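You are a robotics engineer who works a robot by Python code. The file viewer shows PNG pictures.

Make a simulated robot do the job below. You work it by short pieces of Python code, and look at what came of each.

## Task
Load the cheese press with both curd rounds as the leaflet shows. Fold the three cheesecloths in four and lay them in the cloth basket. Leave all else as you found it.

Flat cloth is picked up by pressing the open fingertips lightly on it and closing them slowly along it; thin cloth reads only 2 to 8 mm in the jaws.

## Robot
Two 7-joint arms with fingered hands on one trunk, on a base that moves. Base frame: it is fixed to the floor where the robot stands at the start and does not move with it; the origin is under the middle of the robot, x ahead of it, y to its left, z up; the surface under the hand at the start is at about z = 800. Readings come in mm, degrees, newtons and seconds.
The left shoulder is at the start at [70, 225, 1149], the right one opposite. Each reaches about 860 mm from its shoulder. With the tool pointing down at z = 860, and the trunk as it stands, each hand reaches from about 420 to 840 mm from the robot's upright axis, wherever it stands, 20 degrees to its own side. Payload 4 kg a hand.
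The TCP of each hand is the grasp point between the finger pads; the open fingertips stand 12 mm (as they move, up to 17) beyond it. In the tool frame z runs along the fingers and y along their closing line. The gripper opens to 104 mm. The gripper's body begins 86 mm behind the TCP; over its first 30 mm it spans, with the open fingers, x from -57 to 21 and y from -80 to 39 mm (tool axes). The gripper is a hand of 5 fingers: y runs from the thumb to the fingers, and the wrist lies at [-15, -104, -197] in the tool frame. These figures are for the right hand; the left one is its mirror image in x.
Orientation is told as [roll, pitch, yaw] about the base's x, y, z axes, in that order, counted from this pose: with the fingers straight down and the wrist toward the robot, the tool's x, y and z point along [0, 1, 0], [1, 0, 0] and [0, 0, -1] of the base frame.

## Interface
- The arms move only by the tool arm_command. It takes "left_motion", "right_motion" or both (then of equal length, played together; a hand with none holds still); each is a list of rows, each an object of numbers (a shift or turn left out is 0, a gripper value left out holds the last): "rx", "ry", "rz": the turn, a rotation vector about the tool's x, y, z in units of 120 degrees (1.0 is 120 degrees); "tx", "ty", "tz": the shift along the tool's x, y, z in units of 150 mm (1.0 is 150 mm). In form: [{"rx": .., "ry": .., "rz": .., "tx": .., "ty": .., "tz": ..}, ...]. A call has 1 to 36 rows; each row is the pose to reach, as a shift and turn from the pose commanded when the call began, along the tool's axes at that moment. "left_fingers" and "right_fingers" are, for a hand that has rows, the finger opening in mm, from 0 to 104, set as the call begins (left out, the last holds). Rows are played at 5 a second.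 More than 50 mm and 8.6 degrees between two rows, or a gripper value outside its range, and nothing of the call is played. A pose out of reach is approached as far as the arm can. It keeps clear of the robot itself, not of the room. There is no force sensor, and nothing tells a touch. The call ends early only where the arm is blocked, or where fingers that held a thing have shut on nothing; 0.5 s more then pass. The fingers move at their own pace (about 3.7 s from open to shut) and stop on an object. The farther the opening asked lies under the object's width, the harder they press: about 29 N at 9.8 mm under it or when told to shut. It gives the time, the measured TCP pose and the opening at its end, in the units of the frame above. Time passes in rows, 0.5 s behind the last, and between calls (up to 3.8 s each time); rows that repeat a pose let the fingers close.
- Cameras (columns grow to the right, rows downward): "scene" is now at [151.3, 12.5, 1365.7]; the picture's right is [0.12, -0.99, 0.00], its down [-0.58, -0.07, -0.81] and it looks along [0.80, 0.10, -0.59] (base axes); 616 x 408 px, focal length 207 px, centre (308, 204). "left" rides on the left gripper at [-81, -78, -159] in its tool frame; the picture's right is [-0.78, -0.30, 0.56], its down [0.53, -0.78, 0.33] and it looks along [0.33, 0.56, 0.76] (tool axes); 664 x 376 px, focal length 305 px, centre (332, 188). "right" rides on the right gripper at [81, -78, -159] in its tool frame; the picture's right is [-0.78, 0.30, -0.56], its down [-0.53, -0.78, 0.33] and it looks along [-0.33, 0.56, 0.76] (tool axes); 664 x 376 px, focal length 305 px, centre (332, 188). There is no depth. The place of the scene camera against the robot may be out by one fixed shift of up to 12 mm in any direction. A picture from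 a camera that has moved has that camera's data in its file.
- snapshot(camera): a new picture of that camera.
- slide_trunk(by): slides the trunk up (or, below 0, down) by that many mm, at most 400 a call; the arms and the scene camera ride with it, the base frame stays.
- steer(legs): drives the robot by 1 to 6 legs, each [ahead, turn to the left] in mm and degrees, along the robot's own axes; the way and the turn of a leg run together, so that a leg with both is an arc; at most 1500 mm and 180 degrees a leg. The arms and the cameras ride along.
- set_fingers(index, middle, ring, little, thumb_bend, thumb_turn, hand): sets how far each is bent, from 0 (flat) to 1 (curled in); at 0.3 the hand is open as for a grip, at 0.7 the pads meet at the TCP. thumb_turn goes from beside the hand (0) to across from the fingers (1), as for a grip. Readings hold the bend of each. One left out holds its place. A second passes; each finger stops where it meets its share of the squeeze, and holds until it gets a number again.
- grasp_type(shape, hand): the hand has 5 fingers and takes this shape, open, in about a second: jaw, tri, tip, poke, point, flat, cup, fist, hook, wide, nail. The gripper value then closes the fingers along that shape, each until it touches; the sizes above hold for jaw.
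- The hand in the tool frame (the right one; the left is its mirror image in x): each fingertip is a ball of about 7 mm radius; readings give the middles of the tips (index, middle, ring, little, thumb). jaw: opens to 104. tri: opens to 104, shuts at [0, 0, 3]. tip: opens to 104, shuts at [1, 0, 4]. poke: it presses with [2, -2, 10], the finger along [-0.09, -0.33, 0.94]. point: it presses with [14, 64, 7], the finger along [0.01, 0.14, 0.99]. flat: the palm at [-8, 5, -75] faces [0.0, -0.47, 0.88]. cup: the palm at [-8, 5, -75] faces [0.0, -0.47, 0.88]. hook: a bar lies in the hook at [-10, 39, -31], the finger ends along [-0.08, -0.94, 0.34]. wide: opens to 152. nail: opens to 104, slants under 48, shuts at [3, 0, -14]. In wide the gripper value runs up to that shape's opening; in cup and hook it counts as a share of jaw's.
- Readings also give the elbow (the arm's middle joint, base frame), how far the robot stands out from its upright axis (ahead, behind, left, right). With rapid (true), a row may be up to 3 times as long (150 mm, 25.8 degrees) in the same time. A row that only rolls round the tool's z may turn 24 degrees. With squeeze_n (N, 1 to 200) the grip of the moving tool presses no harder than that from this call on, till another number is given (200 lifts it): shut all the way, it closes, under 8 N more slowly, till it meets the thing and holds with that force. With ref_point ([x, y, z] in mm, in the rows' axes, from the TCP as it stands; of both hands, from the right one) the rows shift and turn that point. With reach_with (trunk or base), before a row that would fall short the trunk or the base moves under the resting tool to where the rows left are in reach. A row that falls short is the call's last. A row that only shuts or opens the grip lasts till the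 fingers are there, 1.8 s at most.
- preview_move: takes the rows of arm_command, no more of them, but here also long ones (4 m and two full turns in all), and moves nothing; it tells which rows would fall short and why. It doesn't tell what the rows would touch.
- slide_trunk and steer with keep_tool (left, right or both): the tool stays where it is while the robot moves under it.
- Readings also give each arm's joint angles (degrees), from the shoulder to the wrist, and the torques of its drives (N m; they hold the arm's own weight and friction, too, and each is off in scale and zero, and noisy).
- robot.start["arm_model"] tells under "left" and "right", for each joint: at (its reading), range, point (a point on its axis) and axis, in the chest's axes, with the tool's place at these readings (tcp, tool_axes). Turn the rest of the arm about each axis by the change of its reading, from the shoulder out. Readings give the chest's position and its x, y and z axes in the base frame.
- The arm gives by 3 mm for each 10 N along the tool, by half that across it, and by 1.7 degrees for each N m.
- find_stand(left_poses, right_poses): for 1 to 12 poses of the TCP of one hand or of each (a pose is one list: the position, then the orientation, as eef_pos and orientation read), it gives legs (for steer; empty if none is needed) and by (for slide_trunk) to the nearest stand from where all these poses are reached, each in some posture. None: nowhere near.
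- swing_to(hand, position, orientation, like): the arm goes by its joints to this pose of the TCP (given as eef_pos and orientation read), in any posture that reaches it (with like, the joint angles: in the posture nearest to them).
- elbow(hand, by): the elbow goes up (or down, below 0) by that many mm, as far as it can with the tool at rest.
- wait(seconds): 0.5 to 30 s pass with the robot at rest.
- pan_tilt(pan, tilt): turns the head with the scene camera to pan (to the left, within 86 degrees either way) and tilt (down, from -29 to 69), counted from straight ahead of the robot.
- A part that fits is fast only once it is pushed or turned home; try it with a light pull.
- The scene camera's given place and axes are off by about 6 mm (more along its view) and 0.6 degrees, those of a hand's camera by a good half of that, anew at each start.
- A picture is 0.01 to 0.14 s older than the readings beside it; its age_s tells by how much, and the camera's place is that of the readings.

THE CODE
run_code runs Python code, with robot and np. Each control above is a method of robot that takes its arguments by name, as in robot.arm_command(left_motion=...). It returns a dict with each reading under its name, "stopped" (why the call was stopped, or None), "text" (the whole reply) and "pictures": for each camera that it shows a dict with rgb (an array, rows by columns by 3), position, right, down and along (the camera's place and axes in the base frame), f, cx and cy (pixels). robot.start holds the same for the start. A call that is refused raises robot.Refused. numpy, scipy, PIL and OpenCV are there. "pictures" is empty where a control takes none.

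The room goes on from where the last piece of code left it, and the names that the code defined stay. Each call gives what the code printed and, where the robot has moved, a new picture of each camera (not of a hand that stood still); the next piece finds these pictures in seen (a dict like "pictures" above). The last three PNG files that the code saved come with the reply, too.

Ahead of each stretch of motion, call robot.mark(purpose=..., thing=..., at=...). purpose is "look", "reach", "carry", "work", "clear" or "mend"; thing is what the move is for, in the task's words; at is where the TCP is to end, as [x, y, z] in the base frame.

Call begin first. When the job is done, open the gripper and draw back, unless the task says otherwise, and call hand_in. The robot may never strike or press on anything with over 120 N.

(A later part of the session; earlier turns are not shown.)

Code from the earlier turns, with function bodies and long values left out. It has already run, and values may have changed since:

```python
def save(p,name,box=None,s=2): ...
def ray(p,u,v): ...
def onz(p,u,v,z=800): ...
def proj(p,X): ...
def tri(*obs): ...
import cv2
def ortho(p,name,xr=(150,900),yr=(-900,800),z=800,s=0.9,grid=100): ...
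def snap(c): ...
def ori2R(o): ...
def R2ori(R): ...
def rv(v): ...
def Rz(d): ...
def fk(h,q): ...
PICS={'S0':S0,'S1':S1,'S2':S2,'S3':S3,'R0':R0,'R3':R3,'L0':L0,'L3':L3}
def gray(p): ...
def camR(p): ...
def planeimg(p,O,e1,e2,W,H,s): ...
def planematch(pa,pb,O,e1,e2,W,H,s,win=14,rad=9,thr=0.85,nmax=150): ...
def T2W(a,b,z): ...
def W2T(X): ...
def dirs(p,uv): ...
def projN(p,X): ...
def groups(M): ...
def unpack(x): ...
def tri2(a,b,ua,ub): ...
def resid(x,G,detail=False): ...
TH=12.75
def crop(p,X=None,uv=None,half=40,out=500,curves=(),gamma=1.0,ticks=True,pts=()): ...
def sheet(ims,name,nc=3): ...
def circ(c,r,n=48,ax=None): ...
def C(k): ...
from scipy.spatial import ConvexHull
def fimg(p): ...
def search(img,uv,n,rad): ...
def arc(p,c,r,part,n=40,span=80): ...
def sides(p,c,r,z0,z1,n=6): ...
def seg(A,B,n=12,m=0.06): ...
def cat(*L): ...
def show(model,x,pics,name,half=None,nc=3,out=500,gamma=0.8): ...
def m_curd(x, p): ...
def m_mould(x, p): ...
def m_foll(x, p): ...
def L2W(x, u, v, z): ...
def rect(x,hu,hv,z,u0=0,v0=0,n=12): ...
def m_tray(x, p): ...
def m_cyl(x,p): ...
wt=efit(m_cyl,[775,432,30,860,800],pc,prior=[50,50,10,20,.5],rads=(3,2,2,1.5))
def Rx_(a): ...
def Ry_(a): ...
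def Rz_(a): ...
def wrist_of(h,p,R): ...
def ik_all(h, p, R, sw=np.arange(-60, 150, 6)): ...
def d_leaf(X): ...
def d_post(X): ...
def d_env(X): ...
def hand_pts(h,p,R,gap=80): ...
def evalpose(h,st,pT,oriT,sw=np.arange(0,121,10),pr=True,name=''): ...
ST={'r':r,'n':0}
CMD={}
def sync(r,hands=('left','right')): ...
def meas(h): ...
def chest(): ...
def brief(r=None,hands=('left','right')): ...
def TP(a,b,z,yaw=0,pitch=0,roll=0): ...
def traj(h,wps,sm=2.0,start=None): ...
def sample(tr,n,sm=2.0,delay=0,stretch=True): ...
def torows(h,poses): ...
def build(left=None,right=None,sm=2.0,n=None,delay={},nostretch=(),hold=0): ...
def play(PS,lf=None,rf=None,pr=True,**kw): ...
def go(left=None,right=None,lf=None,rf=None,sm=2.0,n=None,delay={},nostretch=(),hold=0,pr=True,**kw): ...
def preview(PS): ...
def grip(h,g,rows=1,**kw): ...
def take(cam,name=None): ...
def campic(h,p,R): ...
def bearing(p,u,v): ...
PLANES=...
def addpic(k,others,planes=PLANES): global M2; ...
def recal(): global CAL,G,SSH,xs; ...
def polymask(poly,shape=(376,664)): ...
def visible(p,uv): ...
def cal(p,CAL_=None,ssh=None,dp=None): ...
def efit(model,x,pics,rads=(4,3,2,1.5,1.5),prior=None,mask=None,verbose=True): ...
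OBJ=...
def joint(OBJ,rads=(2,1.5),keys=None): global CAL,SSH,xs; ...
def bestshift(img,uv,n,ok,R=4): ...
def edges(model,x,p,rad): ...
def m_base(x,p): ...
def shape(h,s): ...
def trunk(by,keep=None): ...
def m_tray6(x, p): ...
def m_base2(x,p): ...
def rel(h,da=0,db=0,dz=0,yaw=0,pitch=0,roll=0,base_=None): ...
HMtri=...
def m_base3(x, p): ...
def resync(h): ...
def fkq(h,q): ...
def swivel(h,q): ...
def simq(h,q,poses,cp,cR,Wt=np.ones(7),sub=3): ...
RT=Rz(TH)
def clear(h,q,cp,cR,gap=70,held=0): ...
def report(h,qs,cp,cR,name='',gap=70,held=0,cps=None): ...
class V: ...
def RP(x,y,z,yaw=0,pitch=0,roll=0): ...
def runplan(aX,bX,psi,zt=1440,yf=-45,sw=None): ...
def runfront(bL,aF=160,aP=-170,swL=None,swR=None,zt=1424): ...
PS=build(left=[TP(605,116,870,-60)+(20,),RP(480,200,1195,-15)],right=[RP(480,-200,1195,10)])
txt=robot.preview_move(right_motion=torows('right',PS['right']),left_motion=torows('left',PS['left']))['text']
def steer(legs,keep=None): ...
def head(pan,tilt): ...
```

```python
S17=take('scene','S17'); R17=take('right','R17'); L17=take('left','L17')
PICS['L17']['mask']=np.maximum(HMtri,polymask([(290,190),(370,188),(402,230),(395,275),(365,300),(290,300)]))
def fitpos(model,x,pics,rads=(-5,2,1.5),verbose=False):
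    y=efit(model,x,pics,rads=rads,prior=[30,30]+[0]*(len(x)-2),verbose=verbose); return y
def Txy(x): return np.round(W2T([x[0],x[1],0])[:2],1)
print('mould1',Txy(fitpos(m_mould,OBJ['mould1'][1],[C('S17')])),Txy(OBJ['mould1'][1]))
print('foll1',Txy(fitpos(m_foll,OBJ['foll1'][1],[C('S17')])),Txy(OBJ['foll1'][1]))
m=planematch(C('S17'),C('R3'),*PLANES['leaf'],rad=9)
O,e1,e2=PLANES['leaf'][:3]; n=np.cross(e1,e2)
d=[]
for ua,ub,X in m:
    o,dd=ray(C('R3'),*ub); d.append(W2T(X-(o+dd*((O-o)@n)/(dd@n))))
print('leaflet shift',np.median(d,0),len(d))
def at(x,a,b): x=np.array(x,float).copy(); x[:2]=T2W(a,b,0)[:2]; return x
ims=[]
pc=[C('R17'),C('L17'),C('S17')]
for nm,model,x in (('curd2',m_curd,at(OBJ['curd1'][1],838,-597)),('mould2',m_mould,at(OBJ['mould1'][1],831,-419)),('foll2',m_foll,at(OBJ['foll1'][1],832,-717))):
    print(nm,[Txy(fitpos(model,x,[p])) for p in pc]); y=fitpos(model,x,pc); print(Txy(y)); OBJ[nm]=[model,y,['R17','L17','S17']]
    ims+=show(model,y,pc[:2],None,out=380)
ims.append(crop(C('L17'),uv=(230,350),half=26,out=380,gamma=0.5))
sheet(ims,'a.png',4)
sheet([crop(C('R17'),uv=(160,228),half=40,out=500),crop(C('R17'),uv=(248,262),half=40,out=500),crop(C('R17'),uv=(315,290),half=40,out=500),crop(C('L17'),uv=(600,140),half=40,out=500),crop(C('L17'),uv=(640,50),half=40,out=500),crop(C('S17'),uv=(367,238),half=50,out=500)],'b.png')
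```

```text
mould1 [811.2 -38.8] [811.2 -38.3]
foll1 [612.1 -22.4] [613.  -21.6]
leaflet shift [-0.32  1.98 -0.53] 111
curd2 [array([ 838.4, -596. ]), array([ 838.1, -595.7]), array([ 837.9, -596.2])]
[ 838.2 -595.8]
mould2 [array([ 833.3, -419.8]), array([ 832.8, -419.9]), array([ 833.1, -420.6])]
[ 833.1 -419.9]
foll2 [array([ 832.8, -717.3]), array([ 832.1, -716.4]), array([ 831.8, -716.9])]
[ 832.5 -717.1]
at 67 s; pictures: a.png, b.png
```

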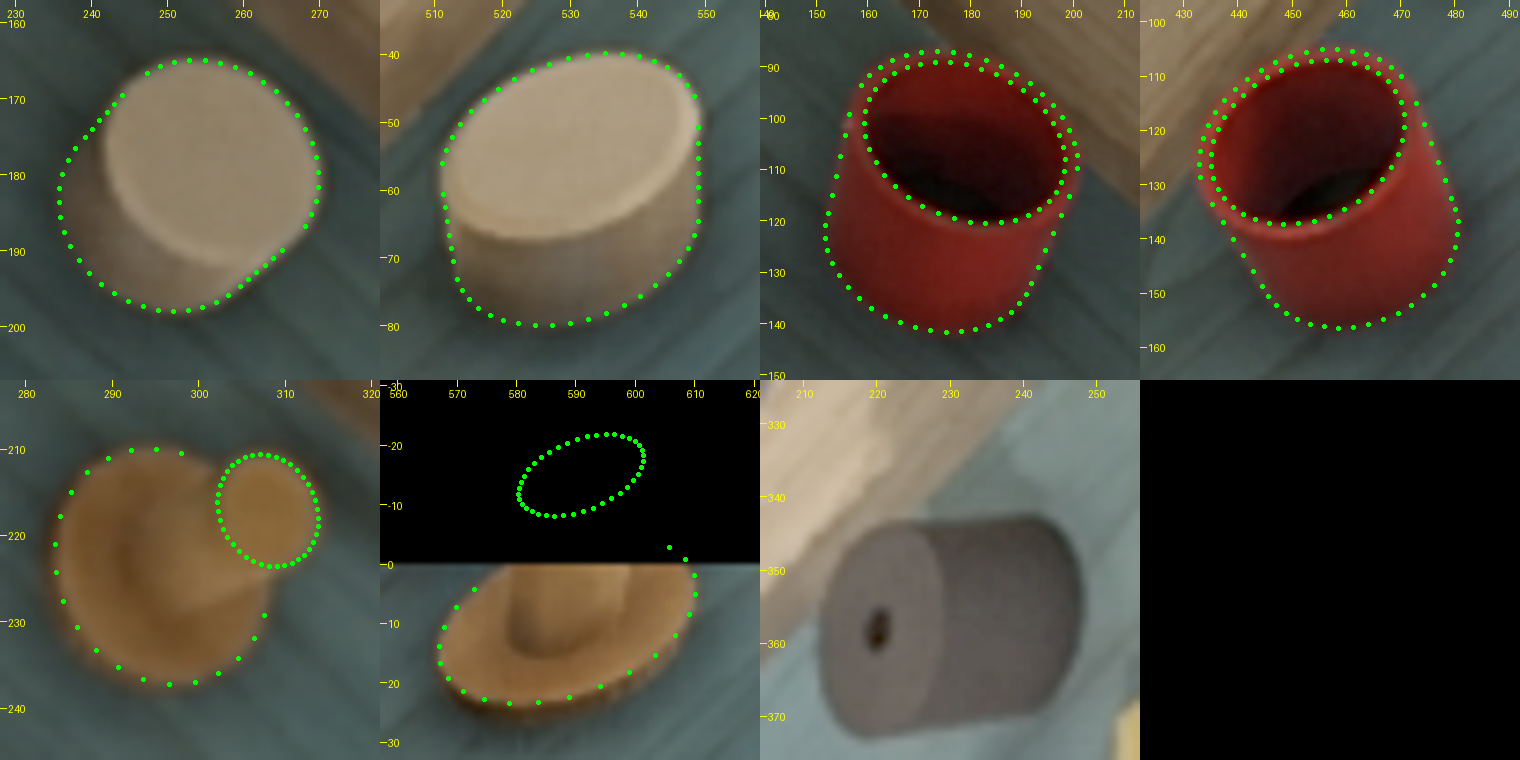

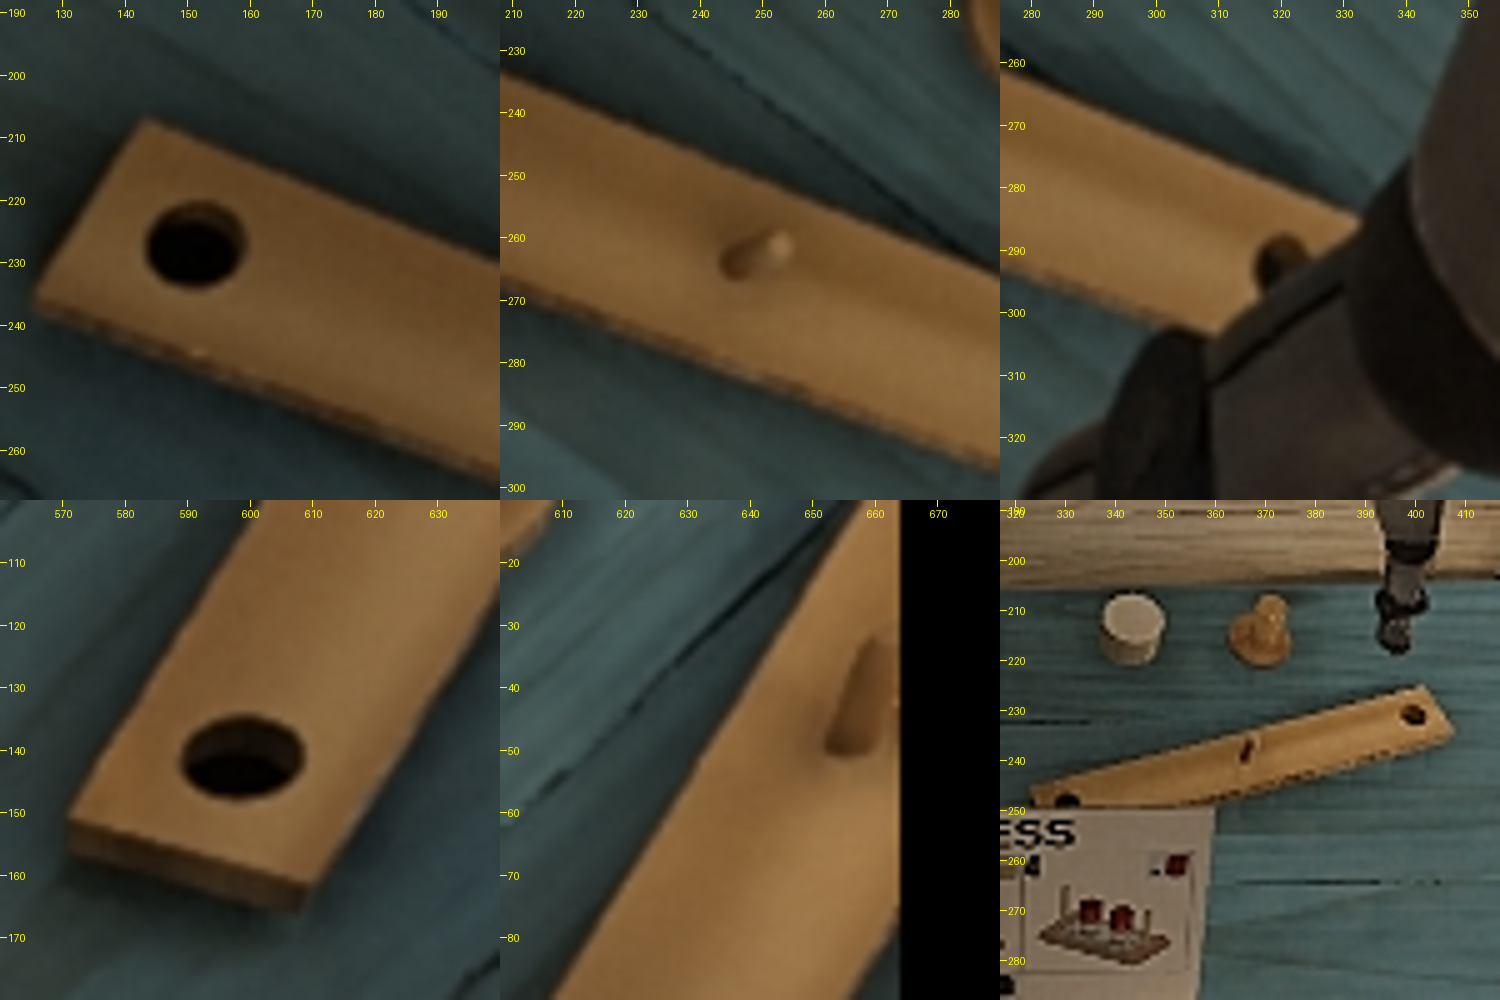

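```python
def m_bar(x,p): # cx,cy,yaw,hw,hl,ztop,hole off,hole r
    return cat(rect(x,x[3],x[4],x[5],n=16),arc(p,L2W(x,0,x[6],x[5]),x[7],'all',n=24),arc(p,L2W(x,0,-x[6],x[5]),x[7],'all',n=24))
h1=tri((C('R17'),151.3,227),(C('L17'),598.8,141.3))[0]; h2=onz(C('S17'),399.6,231,h1[2]); print(W2T(h1),W2T(h2),np.linalg.norm(h1-h2))
c=(h1+h2)/2; d=h1-h2
bar=efit(m_bar,[c[0],c[1],np.degrees(np.arctan2(d[1],d[0]))-90,25,185,h1[2],160,12],[C('R17'),C('L17'),C('S17')],rads=(3,2,1.5,1.5)); print(Txy(bar),bar[2]-TH)
print('pin top',W2T(tri((C('R17'),253,261.3),(C('L17'),660.5,33.5))[0]),'pin base',W2T(tri((C('R17'),245.7,264),(C('L17'),656,48.5))[0]))
def m_wt(x,p): return cat(m_curd(x,p),arc(p,[x[0],x[1],x[3]],x[5],'all',n=12))
wt=efit(m_wt,np.r_[at(wt,845,256),5],[C('L17'),C('L3'),C('R5'),C('S11')],rads=(-4,2,1.5)); print(Txy(wt))
sheet(show(m_bar,bar,[C('R17'),C('L17')],None,out=700)+show(m_wt,wt,[C('L17'),C('S11')],None,out=700,gamma=0.5),'a.png',2)
w=V('right').trunk(1370); w.go([TP(800,-600,1060,0),TP(836,-596,930,0)],'hover').go([TP(838.2,-595.8,830,0)],'down')
```

```text
[ 662.5  -522.45  821.83] [ 742.72 -831.62  821.83] 319.412121379658
[ 835.2 -505.9   27.3   24.3  185.3  820.9  160.1   10.9] n 234 inl 207
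[ 703.  -677.7] 14.583204534729784
pin top [ 705.63 -679.63  848.19] pin base [ 703.33 -677.45  821.15]
[767.8 437.   28.4 856.6 801.2   5.9] n 182 inl 178
[845.3 256.8]
trunk        arm leaf 243 post 273 | hand leaf 96 post 330 wall 264 | marg 14 J4 | L 310-310 | sw 69..69 end 69 [ 50  56 -50 129  47 -83  50]
hover (10)   arm leaf 100 post 208 | hand leaf 96 post 337 wall 62 | marg 16 J4 | L 320-569 | sw 60..68 end 60 [ 51  22 -61  62  29 -53  42]
down (5)     arm leaf 51 post 188 | hand leaf 140 post 410 wall 60 | marg 34 J2 | L 573-620 | sw 60..60 end 60 [ 48  11 -63  36  28 -34  38]
at 67 s; pictures: a.png
```

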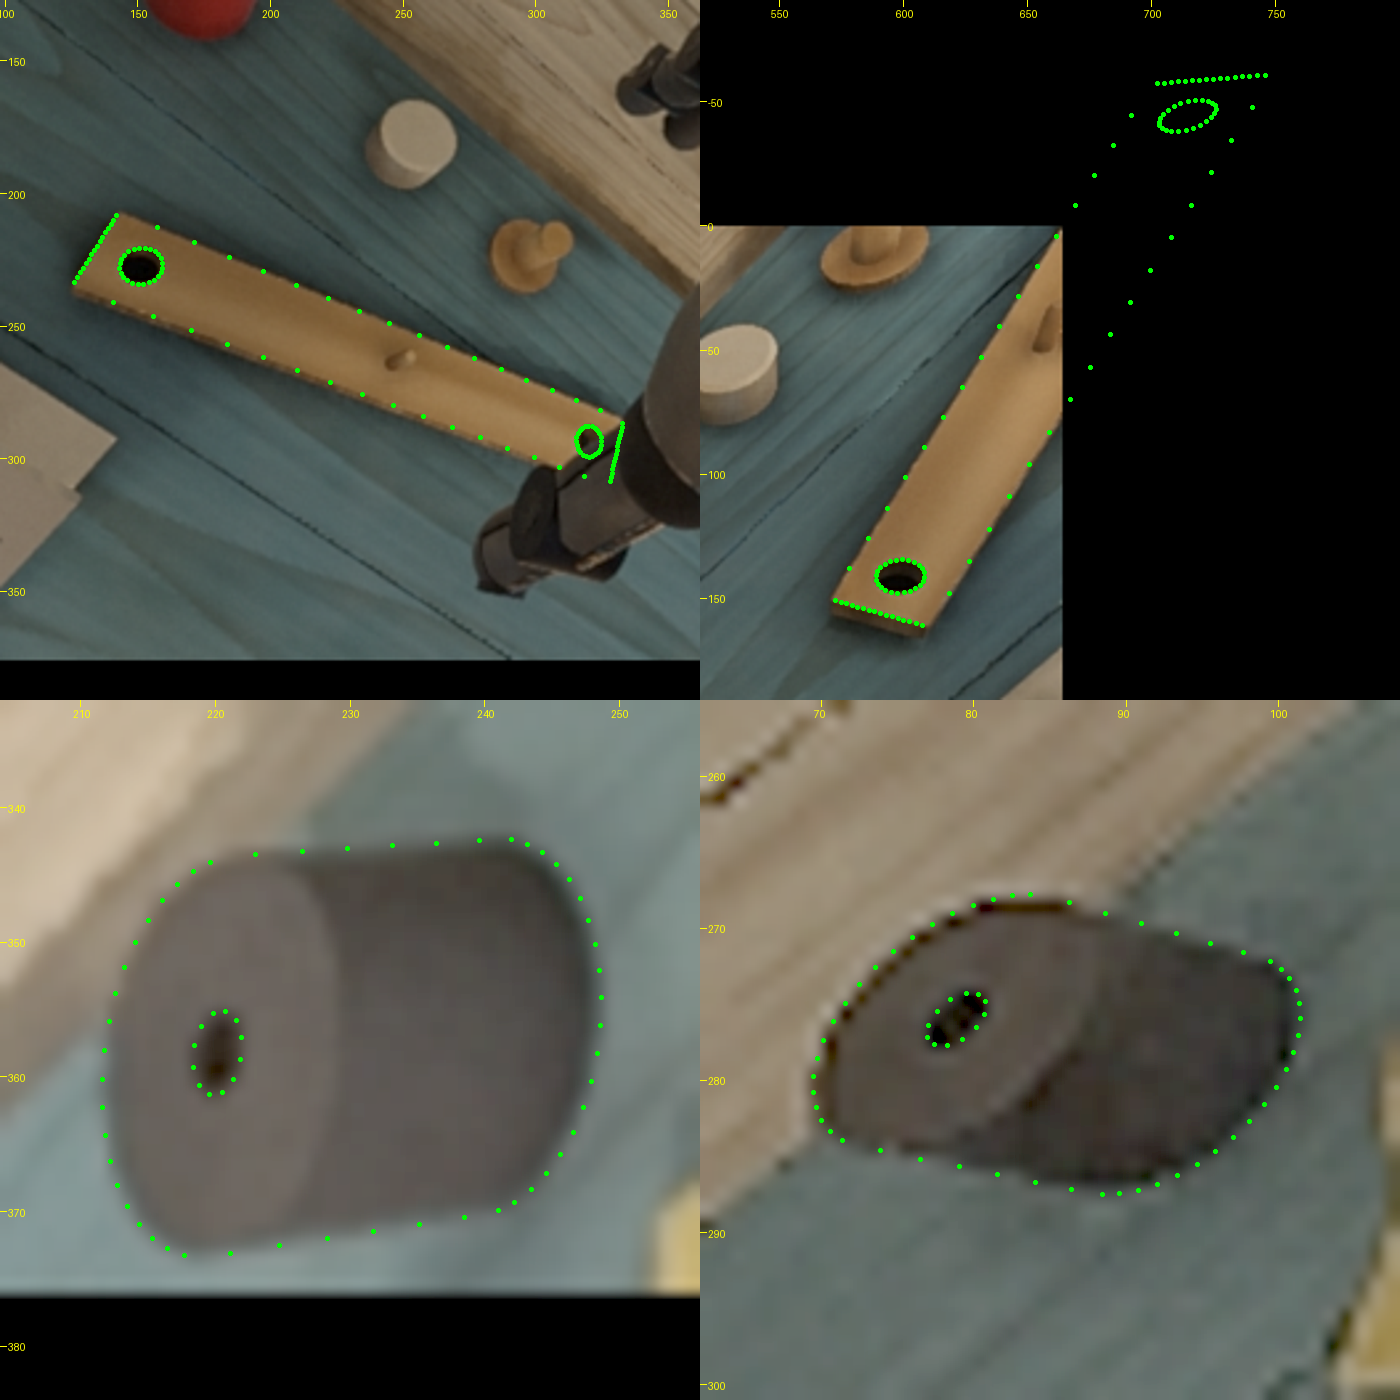

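```python
def checked(PS,**kw):
    a={h+'_motion':torows(h,v[:36]) for h,v in PS.items()}
    txt=robot.preview_move(**a)['text']
    cp,cR=chest()
    for h,v in PS.items(): report(h,simq(h,ST['r'][h+'_joint angles'],v,cp,cR,sub=2),cp,cR,h+'(%d)'%len(v))
    if 'every row' not in txt: print(txt); raise RuntimeError('not in reach')
    return play(PS,**kw)
HMtriR=HMtri[:,::-1].copy()
HMT={'left':HMtri,'right':HMtriR}
trunk(-55)
checked(build(right=[TP(800,-600,1060,0),TP(838.2,-595.8,930,0),TP(838.2,-595.8,870,0)+(28,),TP(838.2,-595.8,830,0)+(18,)]),rf=78)
R18=take('right','R18'); PICS['R18']['mask']=HMtriR
c_=fitpos(m_curd,OBJ['curd2'][1],[C('R18')]); print(Txy(c_),W2T(meas('right')[0]))
show(m_curd,c_,[C('R18')],'a.png',out=600)
if np.linalg.norm(c_[:2]-meas('right')[0][:2])<3:
    grip('right',40,rows=2,squeeze_n=14); print(ST['r']['right_fingertips'])
```

```text
t 70.7 chest [242.2, -379.7, 1369.7] hd 11.67
left T [ 636.4 -231.6 1139.9] oriT [ -0.2  -0.2 -15.8] err [0. 0. 0.] gap 45.1 q [ 28  36 -19 128  39 -99  26] elbT [ 373  -13 1140]
right T [ 627.8 -633.7 1141.8] oriT [ 0.  -0.3  9.2] err [0. 0. 0.] gap 96.1 q [ 50  56 -50 130  47 -83  50] elbT [ 370 -920 1254]
right(14)    arm leaf 51 post 188 | hand leaf 95 post 337 wall 60 | marg 16 J4 | L 320-620 | sw 60..68 end 60 [ 48  11 -63  37  28 -35  38]
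t 74.2 chest [242.2, -379.6, 1369.2] hd 11.66
right T [ 838.1 -596.2  829.1] oriT [0.1 0.1 0.3] err [-0.1 -0.4 -0.9] gap 77.8 q [ 48  11 -60  36  27 -35  36] elbT [ 465 -700 1156]
[ 837.9 -595.6] [ 838.09 -596.17  829.1 ]
t 75.7 chest [242.3, -379.6, 1369.2] hd 11.66
right T [ 838.4 -595.9  829.4] oriT [0.1 0.  0.2] err [ 0.2 -0.1 -0.6] gap 46.2 q [ 48  11 -60  36  27 -35  36] elbT [ 466 -700 1156]
[[8.0, 31.2, 3.5], [-9.6, 31.1, 4.2], [-25.2, -6.9, -62.2], [-35.9, -7.4, -67.4], [-0.4, -32.2, 3.6]]
at 76 s; pictures: scene, right, left, a.png
```

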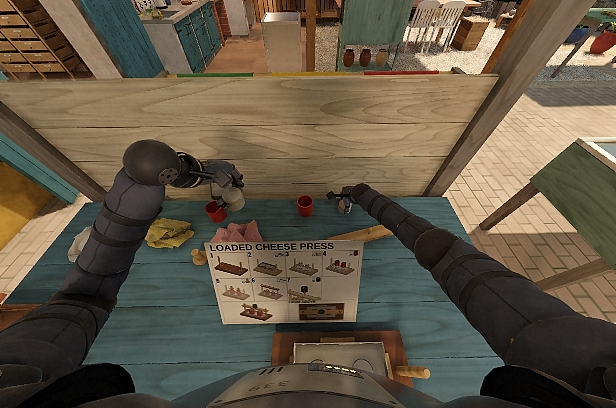

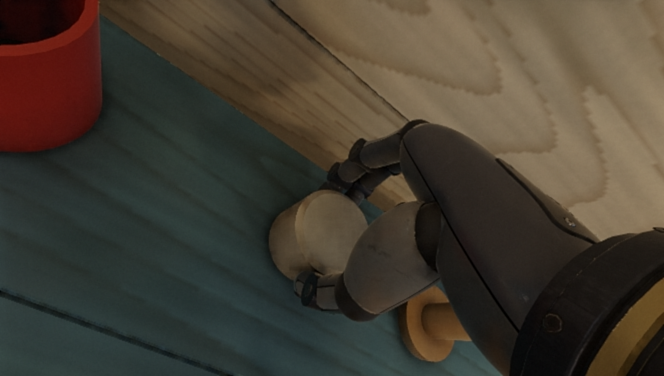

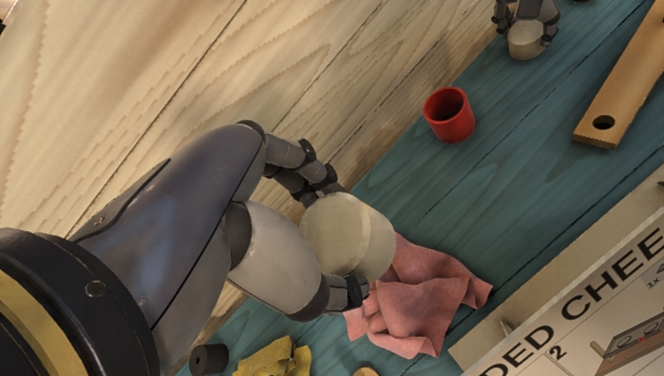

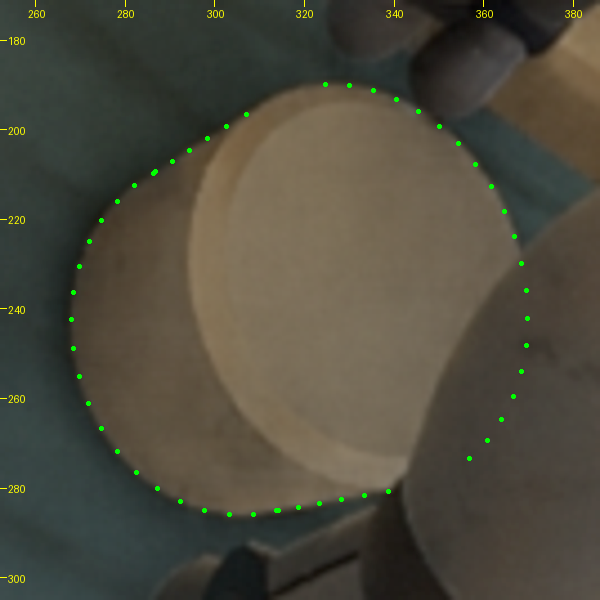

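```python
robot.mark(purpose="carry", thing="both curd rounds to the tray's pedestals", at=T2W(270,-451,870).tolist())
checked(build(right=[TP(836,-597,880,0)+(22,),TP(790,-620,1060,3),RP(480,-270,1140,10)]))
steer([[-320,0]])
checked(build(left=[TP(280,-400,1090,-12),TP(270,-451.5,1020,-10),TP(270,-451.5,905,-10)+(32,)]))
L19=take('left','L19'); S19=take('scene','S19'); R19=take('right','R19')
save(L19,'a.png',s=2)
```

```text
right(14)    arm leaf 53 post 184 | hand leaf 136 post 329 wall 60 | marg 16 J4 | L 321-616 | sw 57..75 end 75 [ 43  68 -43 127  54 -73  42]
t 79.0 chest [242.5, -379.6, 1369.4] hd 11.67
right T [ 627.8 -702.7 1139.7] oriT [-0.3  0.2  8.8] err [ 0.  -0.1 -0.2] gap 45.9 q [ 46  69 -46 127  54 -72  43] elbT [ 316 -955 1287]
t 81.2 chest [-61.9, -442.3, 1369.3] hd 11.62
left T [ 325.5 -225.6 1138. ] oriT [ -0.2   0.  -15.9] err [0. 0. 0.] gap 44.8 q [ 28  36 -19 128  39 -99  26] elbT [  60   -7 1140]
right T [ 316.6 -697.1 1137.8] oriT [-0.2  0.4  8.6] err [0. 0. 0.] gap 45.9 q [ 46  69 -46 127  54 -72  43] elbT [   2 -949 1287]
axis T [-158.  -417.7 1369.3] hdT -1.13 [-65.7, -442.5, 11.5]
left(12)     arm leaf 298 post 106 | hand leaf 109 post 32 wall 565 | marg 9 J6 | L 304-430 | sw 29..40 end 29 [ 19  12 -61 103  -7 -79  55]
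t 84.0 chest [-65.0, -443.1, 1369.3] hd 11.61
left T [ 267.8 -451.5  906.1] oriT [ -0.1   0.  -10.3] err [-2.2 -0.   1.1] gap 44.6 q [ 19  12 -61 103  -7 -79  54] elbT [  28 -143 1064]
at 84 s; pictures: scene, right, left, a.png
```

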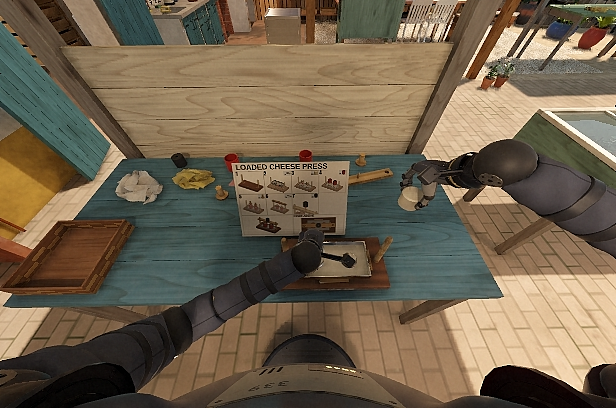

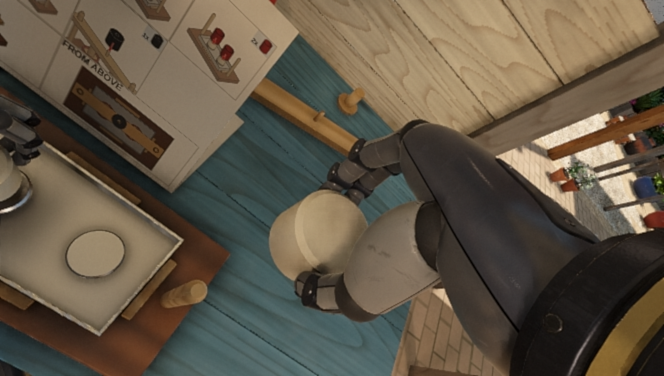

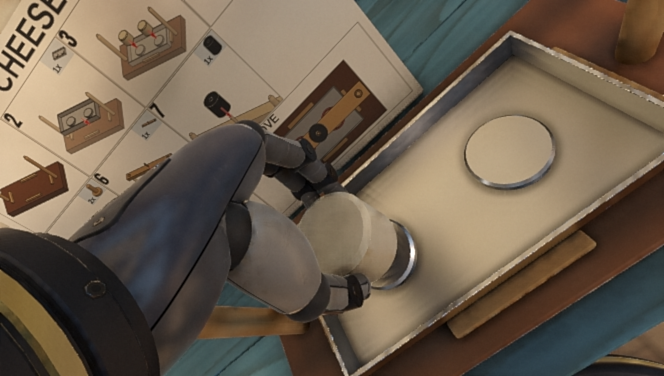

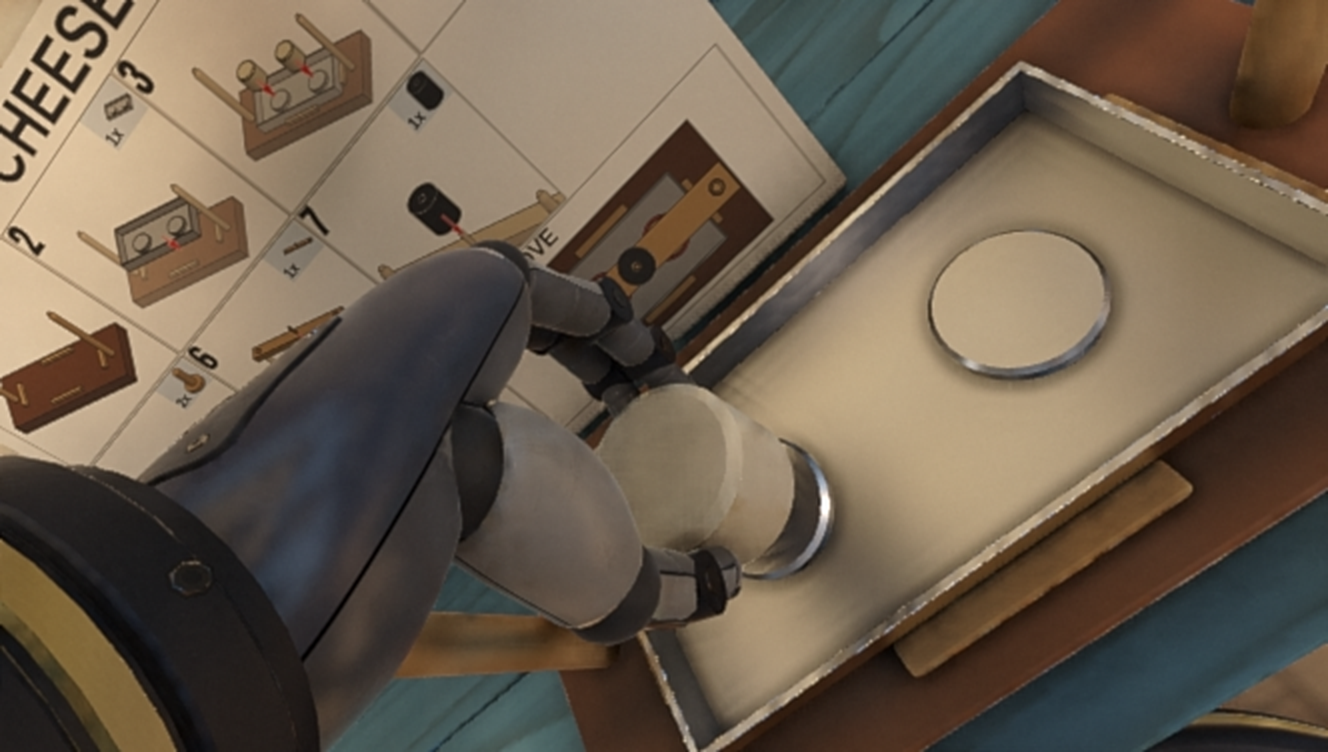

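```python
def tilted(model,sizes):
    # x: cx,cy,cz (reference level), tilt about table a and b axes (deg); sizes(z0)-> params for upright model at origin
    def m(x,p):
        R=rv(RT@np.radians([x[3],x[4],0])); c=np.array(x[:3])
        q=dict(position=R.T@(np.array(p['position'])-c))
        X,D=model(sizes,q); return X@R.T+c,D@R.T
    return m
cz=OBJ['curd1'][1]; ZT=801.8
h_curd=tilted(m_curd,[0,0,cz[2],cz[3]-ZT,cz[4]-ZT])
mz=OBJ['mould1'][1]
h_mould=tilted(m_mould,[0,0,mz[2],mz[3]-ZT,mz[4]-ZT,mz[5]])
GRIPMASK=polymask([(0,215),(68,228),(120,178),(185,130),(245,112),(272,122),(315,138),(342,175),(340,188),(315,196),(300,222),(316,245),(326,272),(360,270),(374,282),(372,305),(335,316),(300,326),(228,292),(222,330),(200,376),(0,376)])
GM={'left':GRIPMASK,'right':GRIPMASK[:,::-1].copy()}
def withmask(p,m): q=dict(p); q['mask']=m; return q
def hullmask(p,X,grow=4):
    uv=projN(p,X); m=polymask(uv[ConvexHull(uv).vertices],p['rgb'].shape[:2]); return cv2.dilate(m,np.ones((2*grow+1,)*2,'uint8'))
def fitheld(h,model,pic,below,tiltprior=3,zprior=1.0,x0=None):
    p,R=meas(h); x=np.r_[p+R@[0,0,below],0,0] if x0 is None else x0
    x=efit(model,x,[withmask(pic,GM[h])],rads=(-5,3,2,1.5),prior=[5,5,zprior,tiltprior,tiltprior],verbose=False)
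    print('held: T',np.round(W2T(x[:3]),1),'tilt a,b',np.round(x[3:],1),'in tool',np.round(R.T@(x[:3]-p),1)); return x
def fittray(h,pic,excl,x=None,model=m_tray):
    m=GM[h].copy()
    for X in excl: m=np.maximum(m,hullmask(pic,X))
    x=OBJ['trayP'][1] if x is None else x
    y=efit(model,x,[withmask(pic,m)],rads=(-4,2,1.5),prior=[5,5,0.5]+[0]*(len(x)-3),verbose=False)
    print('tray',Txy(y),'yaw %.2f'%(y[2]-TH),'pedL',np.round(W2T(L2W(y,0,60,842)),1),'pedR',np.round(W2T(L2W(y,0,-60,842)),1)); return y
xh=fitheld('left',h_curd,L19,830-ZT)
ty=fittray('left',L19,[h_curd(xh,L19)[0]])
crop(L19,uv=(450,200),half=180,out=1100,pts=np.vstack([h_curd(xh,L19)[0],m_tray(ty,L19)[0],circ(L2W(ty,0,60,842),26.5,36)]),gamma=0.8).save('a.png')
```

```text
held: T [ 266.6 -452.1  877.5] tilt a,b [-0.2 -0.6] in tool [-0.8 -1.1 28.6]
tray [ 269.7 -511.4] yaw -0.04 pedL [ 269.7 -451.4  842. ] pedR [ 269.6 -571.4  842. ]
at 84 s; pictures: a.png
```

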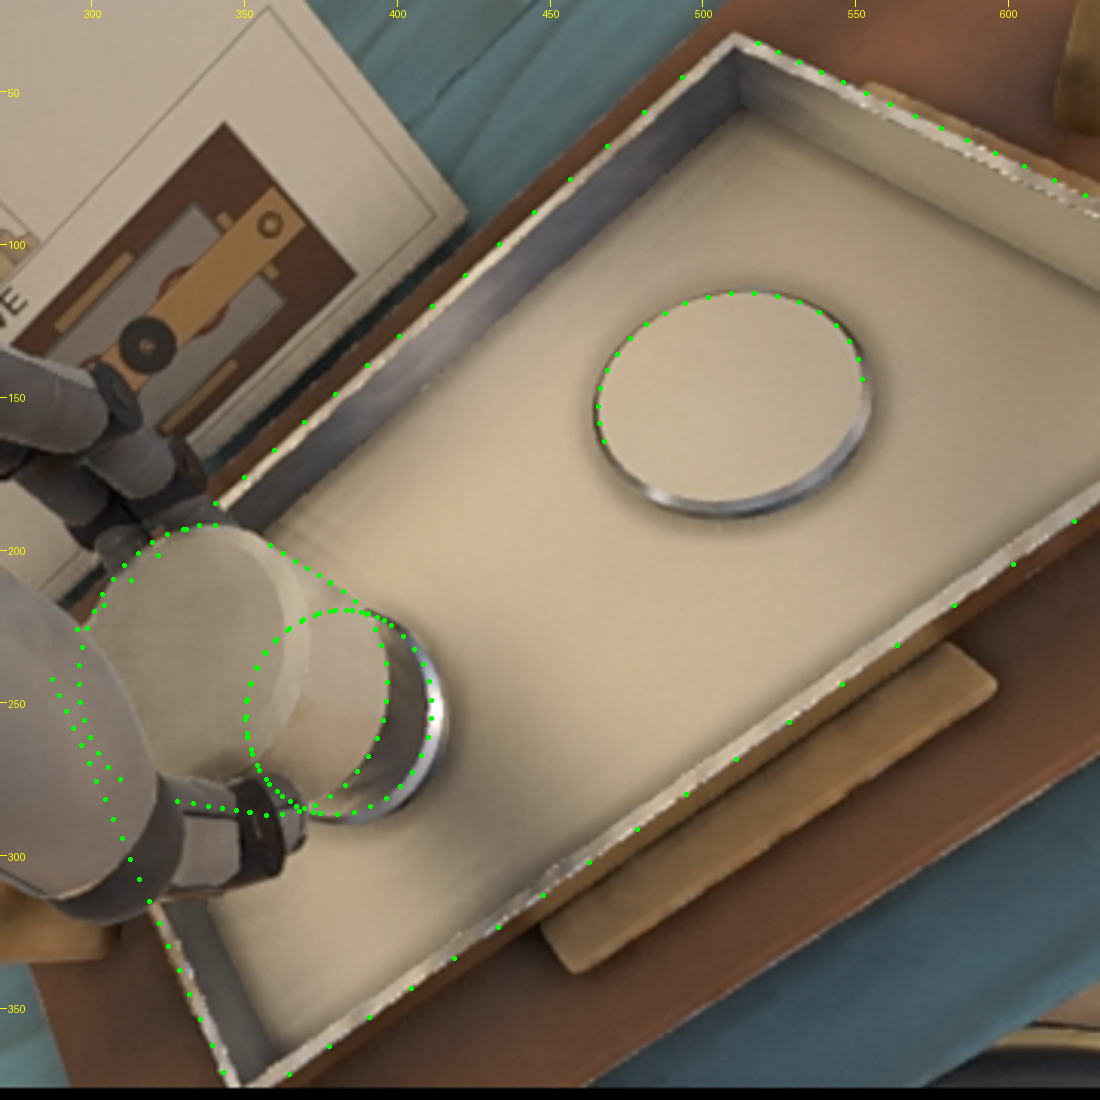

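```python
def shift(h,d,dz=None,**k):
    d=W2T(d); return rel(h,d[0],d[1],d[2] if dz is None else dz,**k)
resync('left')
d=L2W(ty,0,60,841.6)-xh[:3]
go(left=[shift('left',d,d[2]+12)+(12,),shift('left',d)+(6,)],sm=1.5)
L20=take('left','L20'); xh=fitheld('left',h_curd,L20,28.6)
robot.mark(purpose="clear", thing="first curd round", at=T2W(320,-220,1140).tolist())
grip('left',72,rows=1)
L21=take('left','L21'); PICS['L21']['mask']=HMtri
cz2=cz.copy(); cz2[3:]+=842-ZT
cL=fitpos(m_curd,at(cz2,269.7,-451.4),[C('L21')]); print('curd on pedL',Txy(cL))
show(m_curd,cL,[C('L21')],'a.png',out=600)
```

```text
t 85.4 chest [-65.2, -443.1, 1369.5] hd 11.61
left T [ 271.5 -451.3  871.7] oriT [ -0.2  -0.1 -10.3] err [ 0.6 -0.6  1.5] gap 44.8 q [ 18  12 -62  97  -8 -72  56] elbT [  24 -143 1062]
held: T [ 266.9 -452.4  843.3] tilt a,b [0.1 0.2] in tool [-1.8 -4.4 28.4]
t 86.9 chest [-65.2, -443.1, 1369.4] hd 11.61
left T [ 271.3 -451.3  870.2] oriT [ -0.1   0.  -10.3] err [ 0.4 -0.5 -0. ] gap 74.0 q [ 18  12 -62  97  -8 -72  56] elbT [  24 -144 1062]
curd on pedL [ 270.5 -452.1]
at 87 s; pictures: scene, left, a.png
```

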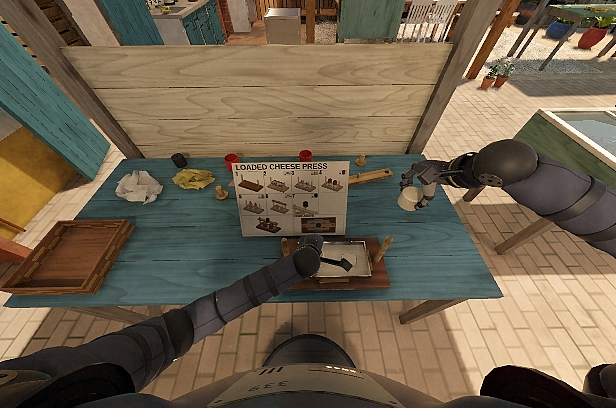

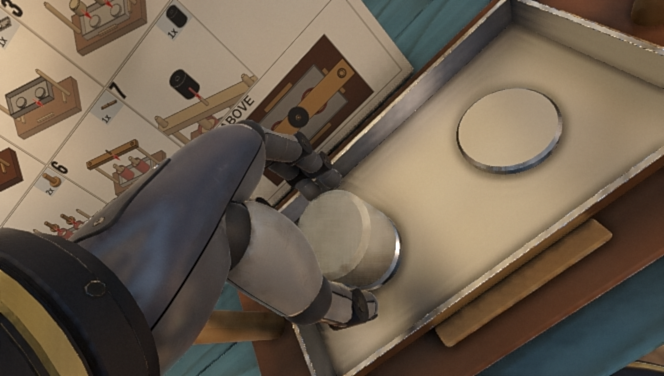

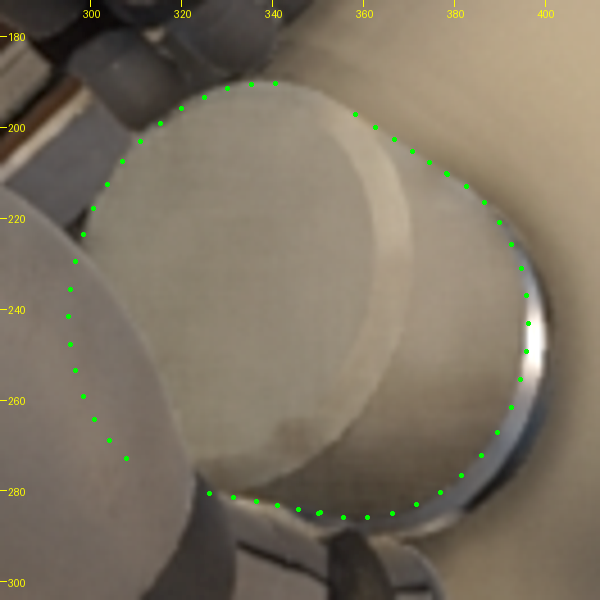

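```python
def handgap(PS):
    N=len(next(iter(PS.values()))); m=1e9
    for i in range(N):
        A=[hand_pts(h,*(PS[h][i] if h in PS else CMD[h])) for h in('left','right')]
        m=min(m,(np.linalg.norm(A[0][0][:,None]-A[1][0][None],axis=2)-A[0][1][:,None]-A[1][1][None]).min())
    return m
robot.mark(purpose="carry", thing="second curd round", at=T2W(270,-571,870).tolist())
PS=build(left=[rel('left',0,0,55)+(28,),TP(275,-440,1050,-10),RP(480,230,1140,-10)],right=[TP(280,-600,1075,10),TP(270,-571.4,1020,10),TP(270,-571.4,905,10)+(32,)],delay={'right':6},nostretch=('left',))
print('hand gap',handgap(PS))
assert handgap(PS)>25
checked(PS,lf=92)
R22=take('right','R22')
xh=fitheld('right',h_curd,R22,829.4-ZT)
ty=fittray('right',R22,[h_curd(xh,R22)[0],m_curd(cL,R22)[0]])
cL2=fitpos(m_curd,cL,[R22]); print('curdL',Txy(cL2))
crop(R22,uv=(214,200),half=180,out=1100,pts=np.vstack([h_curd(xh,R22)[0],m_tray(ty,R22)[0],circ(L2W(ty,0,-60,842),26.5,36),m_curd(cL2,R22)[0]]),gamma=0.8).save('a.png')
```

```text
hand gap 105.25371392553032
left(16)     arm leaf 283 post 89 | hand leaf 94 post 31 wall 567 | marg 12 J6 | L 304-450 | sw 29..43 end 43 [ 27  40 -17 129  40 -98  29]
right(16)    arm leaf 299 post 110 | hand leaf 110 post 36 wall 575 | marg 11 J4 | L 295-378 | sw 66..76 end 66 [ 26  45 -66 115   9 -63  61]
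t 90.6 chest [-65.2, -443.0, 1368.9] hd 11.61
left T [ 321.6 -198.2 1140.7] oriT [  0.4  -0.3 -10.9] err [-1.8 -0.5  0.8] gap 94.0 q [ 26  40 -17 129  39 -98  29] elbT [  48   12 1148]
right T [ 267.4 -571.7  905.6] oriT [-0.2  0.   9.9] err [-2.6 -0.3  0.6] gap 45.4 q [ 25  45 -66 115   8 -63  61] elbT [   9 -867 1149]
held: T [ 268.4 -571.3  877.8] tilt a,b [ 1.5 -0.4] in tool [ 0.3  1.  27.8]
tray [ 270.4 -511. ] yaw 0.06 pedL [ 270.3 -451.   842. ] pedR [ 270.4 -571.   842. ]
curdL [ 271.1 -452.2]
at 91 s; pictures: scene, right, left, a.png
```

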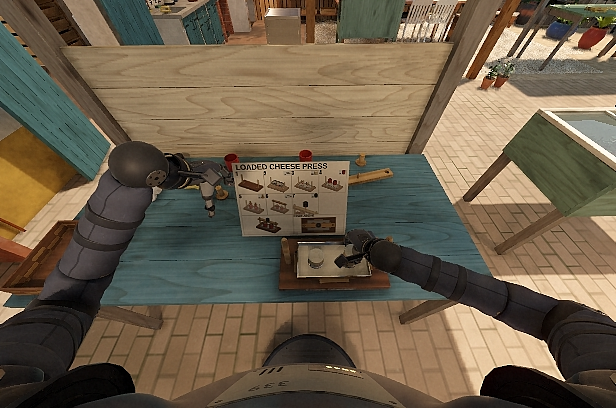

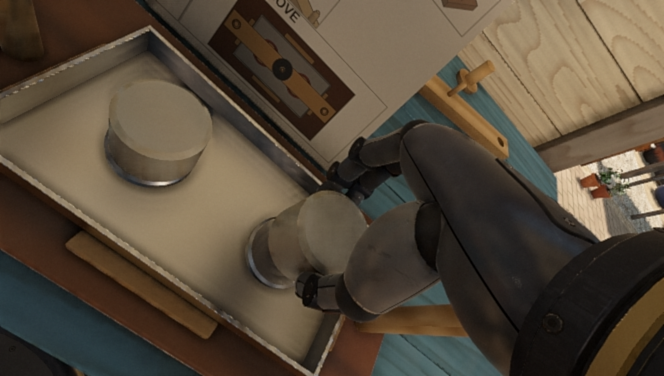

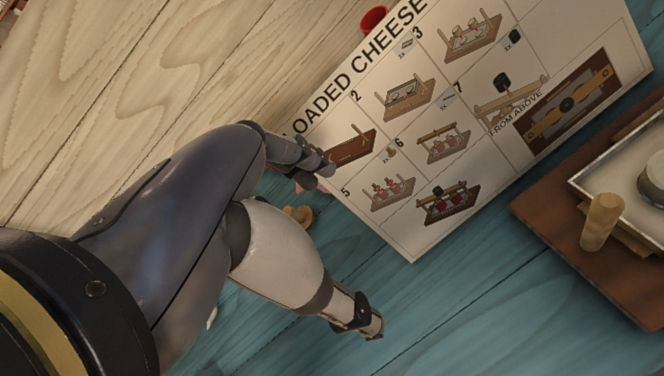

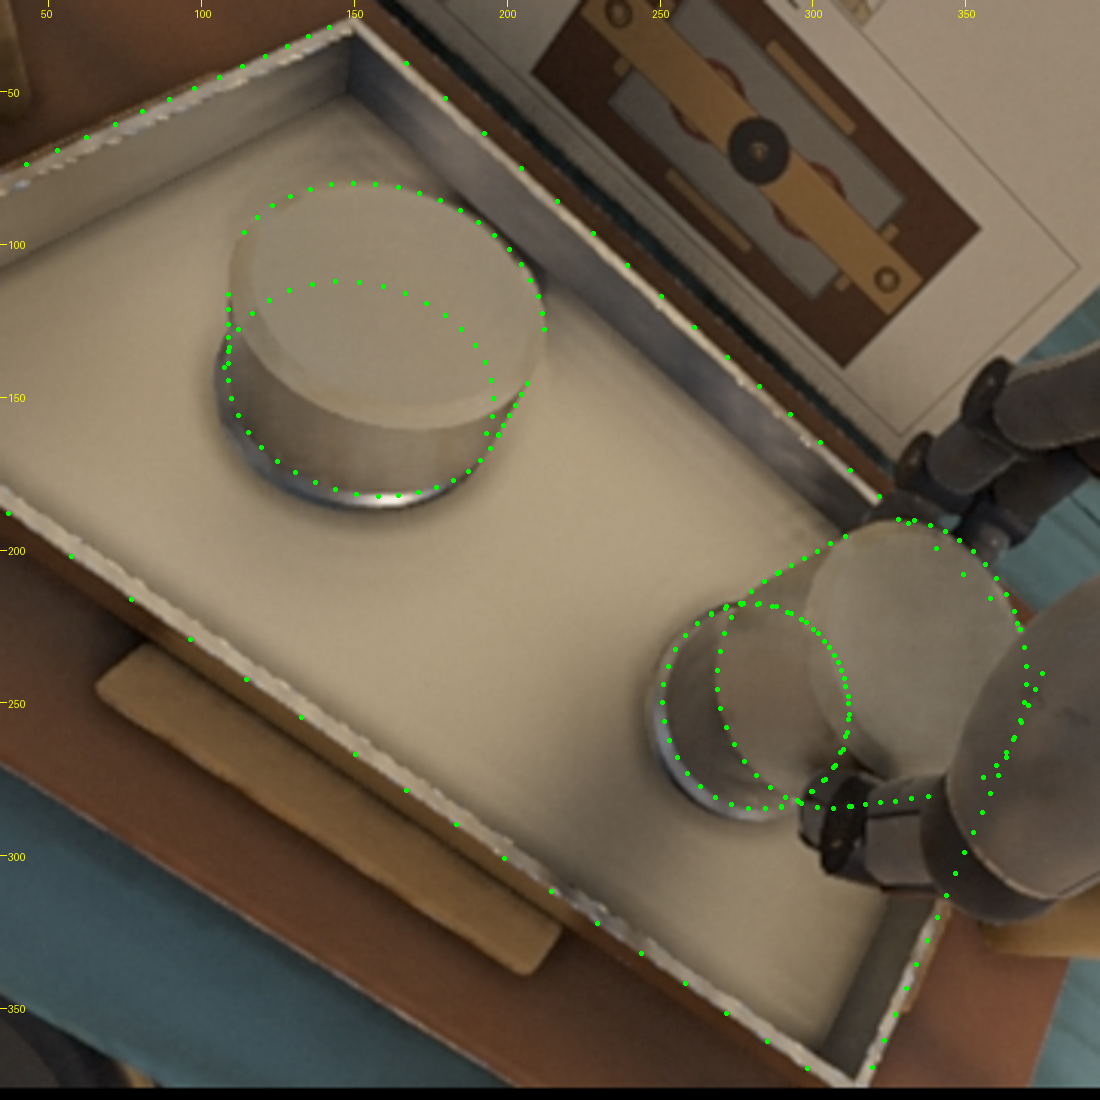

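```python
resync('right')
d=L2W(ty,0,-60,841.6)-xh[:3]
go(right=[shift('right',d,d[2]+12)+(12,),shift('right',d)+(6,)],sm=1.5)
robot.mark(purpose="clear", thing="second curd round", at=T2W(320,-660,1140).tolist())
grip('right',72,rows=1)
R23=take('right','R23'); PICS['R23']['mask']=HMtriR
cR_=fitpos(m_curd,at(cz2,270.4,-571),[C('R23')]); print('curd on pedR',Txy(cR_))
show(m_curd,cR_,[C('R23')],'a.png',out=600)
if np.linalg.norm(cR_[:2]-L2W(ty,0,-60,0)[:2])<2.5:
    checked(build(right=[rel('right',0,0,55)+(28,),TP(275,-580,1050,10),RP(480,-240,1140,10)]),rf=94)
    robot.mark(purpose="reach", thing="both moulds", at=T2W(833,-420,855).tolist())
    steer([[325,0]])
```

```text
t 91.9 chest [-65.5, -442.8, 1369.6] hd 11.61
right T [ 269.8 -571.   871.3] oriT [-0.2 -0.2 10. ] err [0.4 0.3 1.9] gap 45.9 q [ 23  43 -67 109   5 -58  62] elbT [   7 -859 1141]
t 93.4 chest [-65.4, -442.9, 1369.6] hd 11.61
right T [ 269.8 -571.   870.1] oriT [-0.2 -0.1 10. ] err [0.4 0.3 0.7] gap 72.1 q [ 23  43 -67 109   5 -58  62] elbT [   7 -859 1140]
curd on pedR [ 271.1 -570.6]
right(10)    arm leaf 285 post 93 | hand leaf 96 post 36 wall 578 | marg 12 J4 | L 298-398 | sw 66..73 end 73 [ 47  64 -47 128  51 -77  46]
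t 95.9 chest [-65.4, -443.1, 1370.1] hd 11.61
right T [ 313.2 -667.8 1140.4] oriT [0.3 0.1 9.1] err [-0.5 -0.7  0.4] gap 95.3 q [ 46  64 -46 128  52 -77  46] elbT [  22 -936 1269]
t 98.2 chest [256.7, -376.8, 1370.1] hd 11.61
left T [ 650.6 -204.7 1141.8] oriT [  0.4  -0.5 -10.9] err [0. 0. 0.] gap 93.7 q [ 26  40 -17 129  39 -98  29] elbT [ 378    5 1149]
right T [ 642.6 -674.  1141.9] oriT [ 0.2 -0.3  9.1] err [0. 0. 0.] gap 95.3 q [ 46  64 -46 128  51 -77  46] elbT [ 354 -942 1269]
axis T [ 167.2 -424.2 1370.1] hdT -1.14 [261.2, -378.8, 11.4]
at 98 s; pictures: scene, right, left, a.png
```

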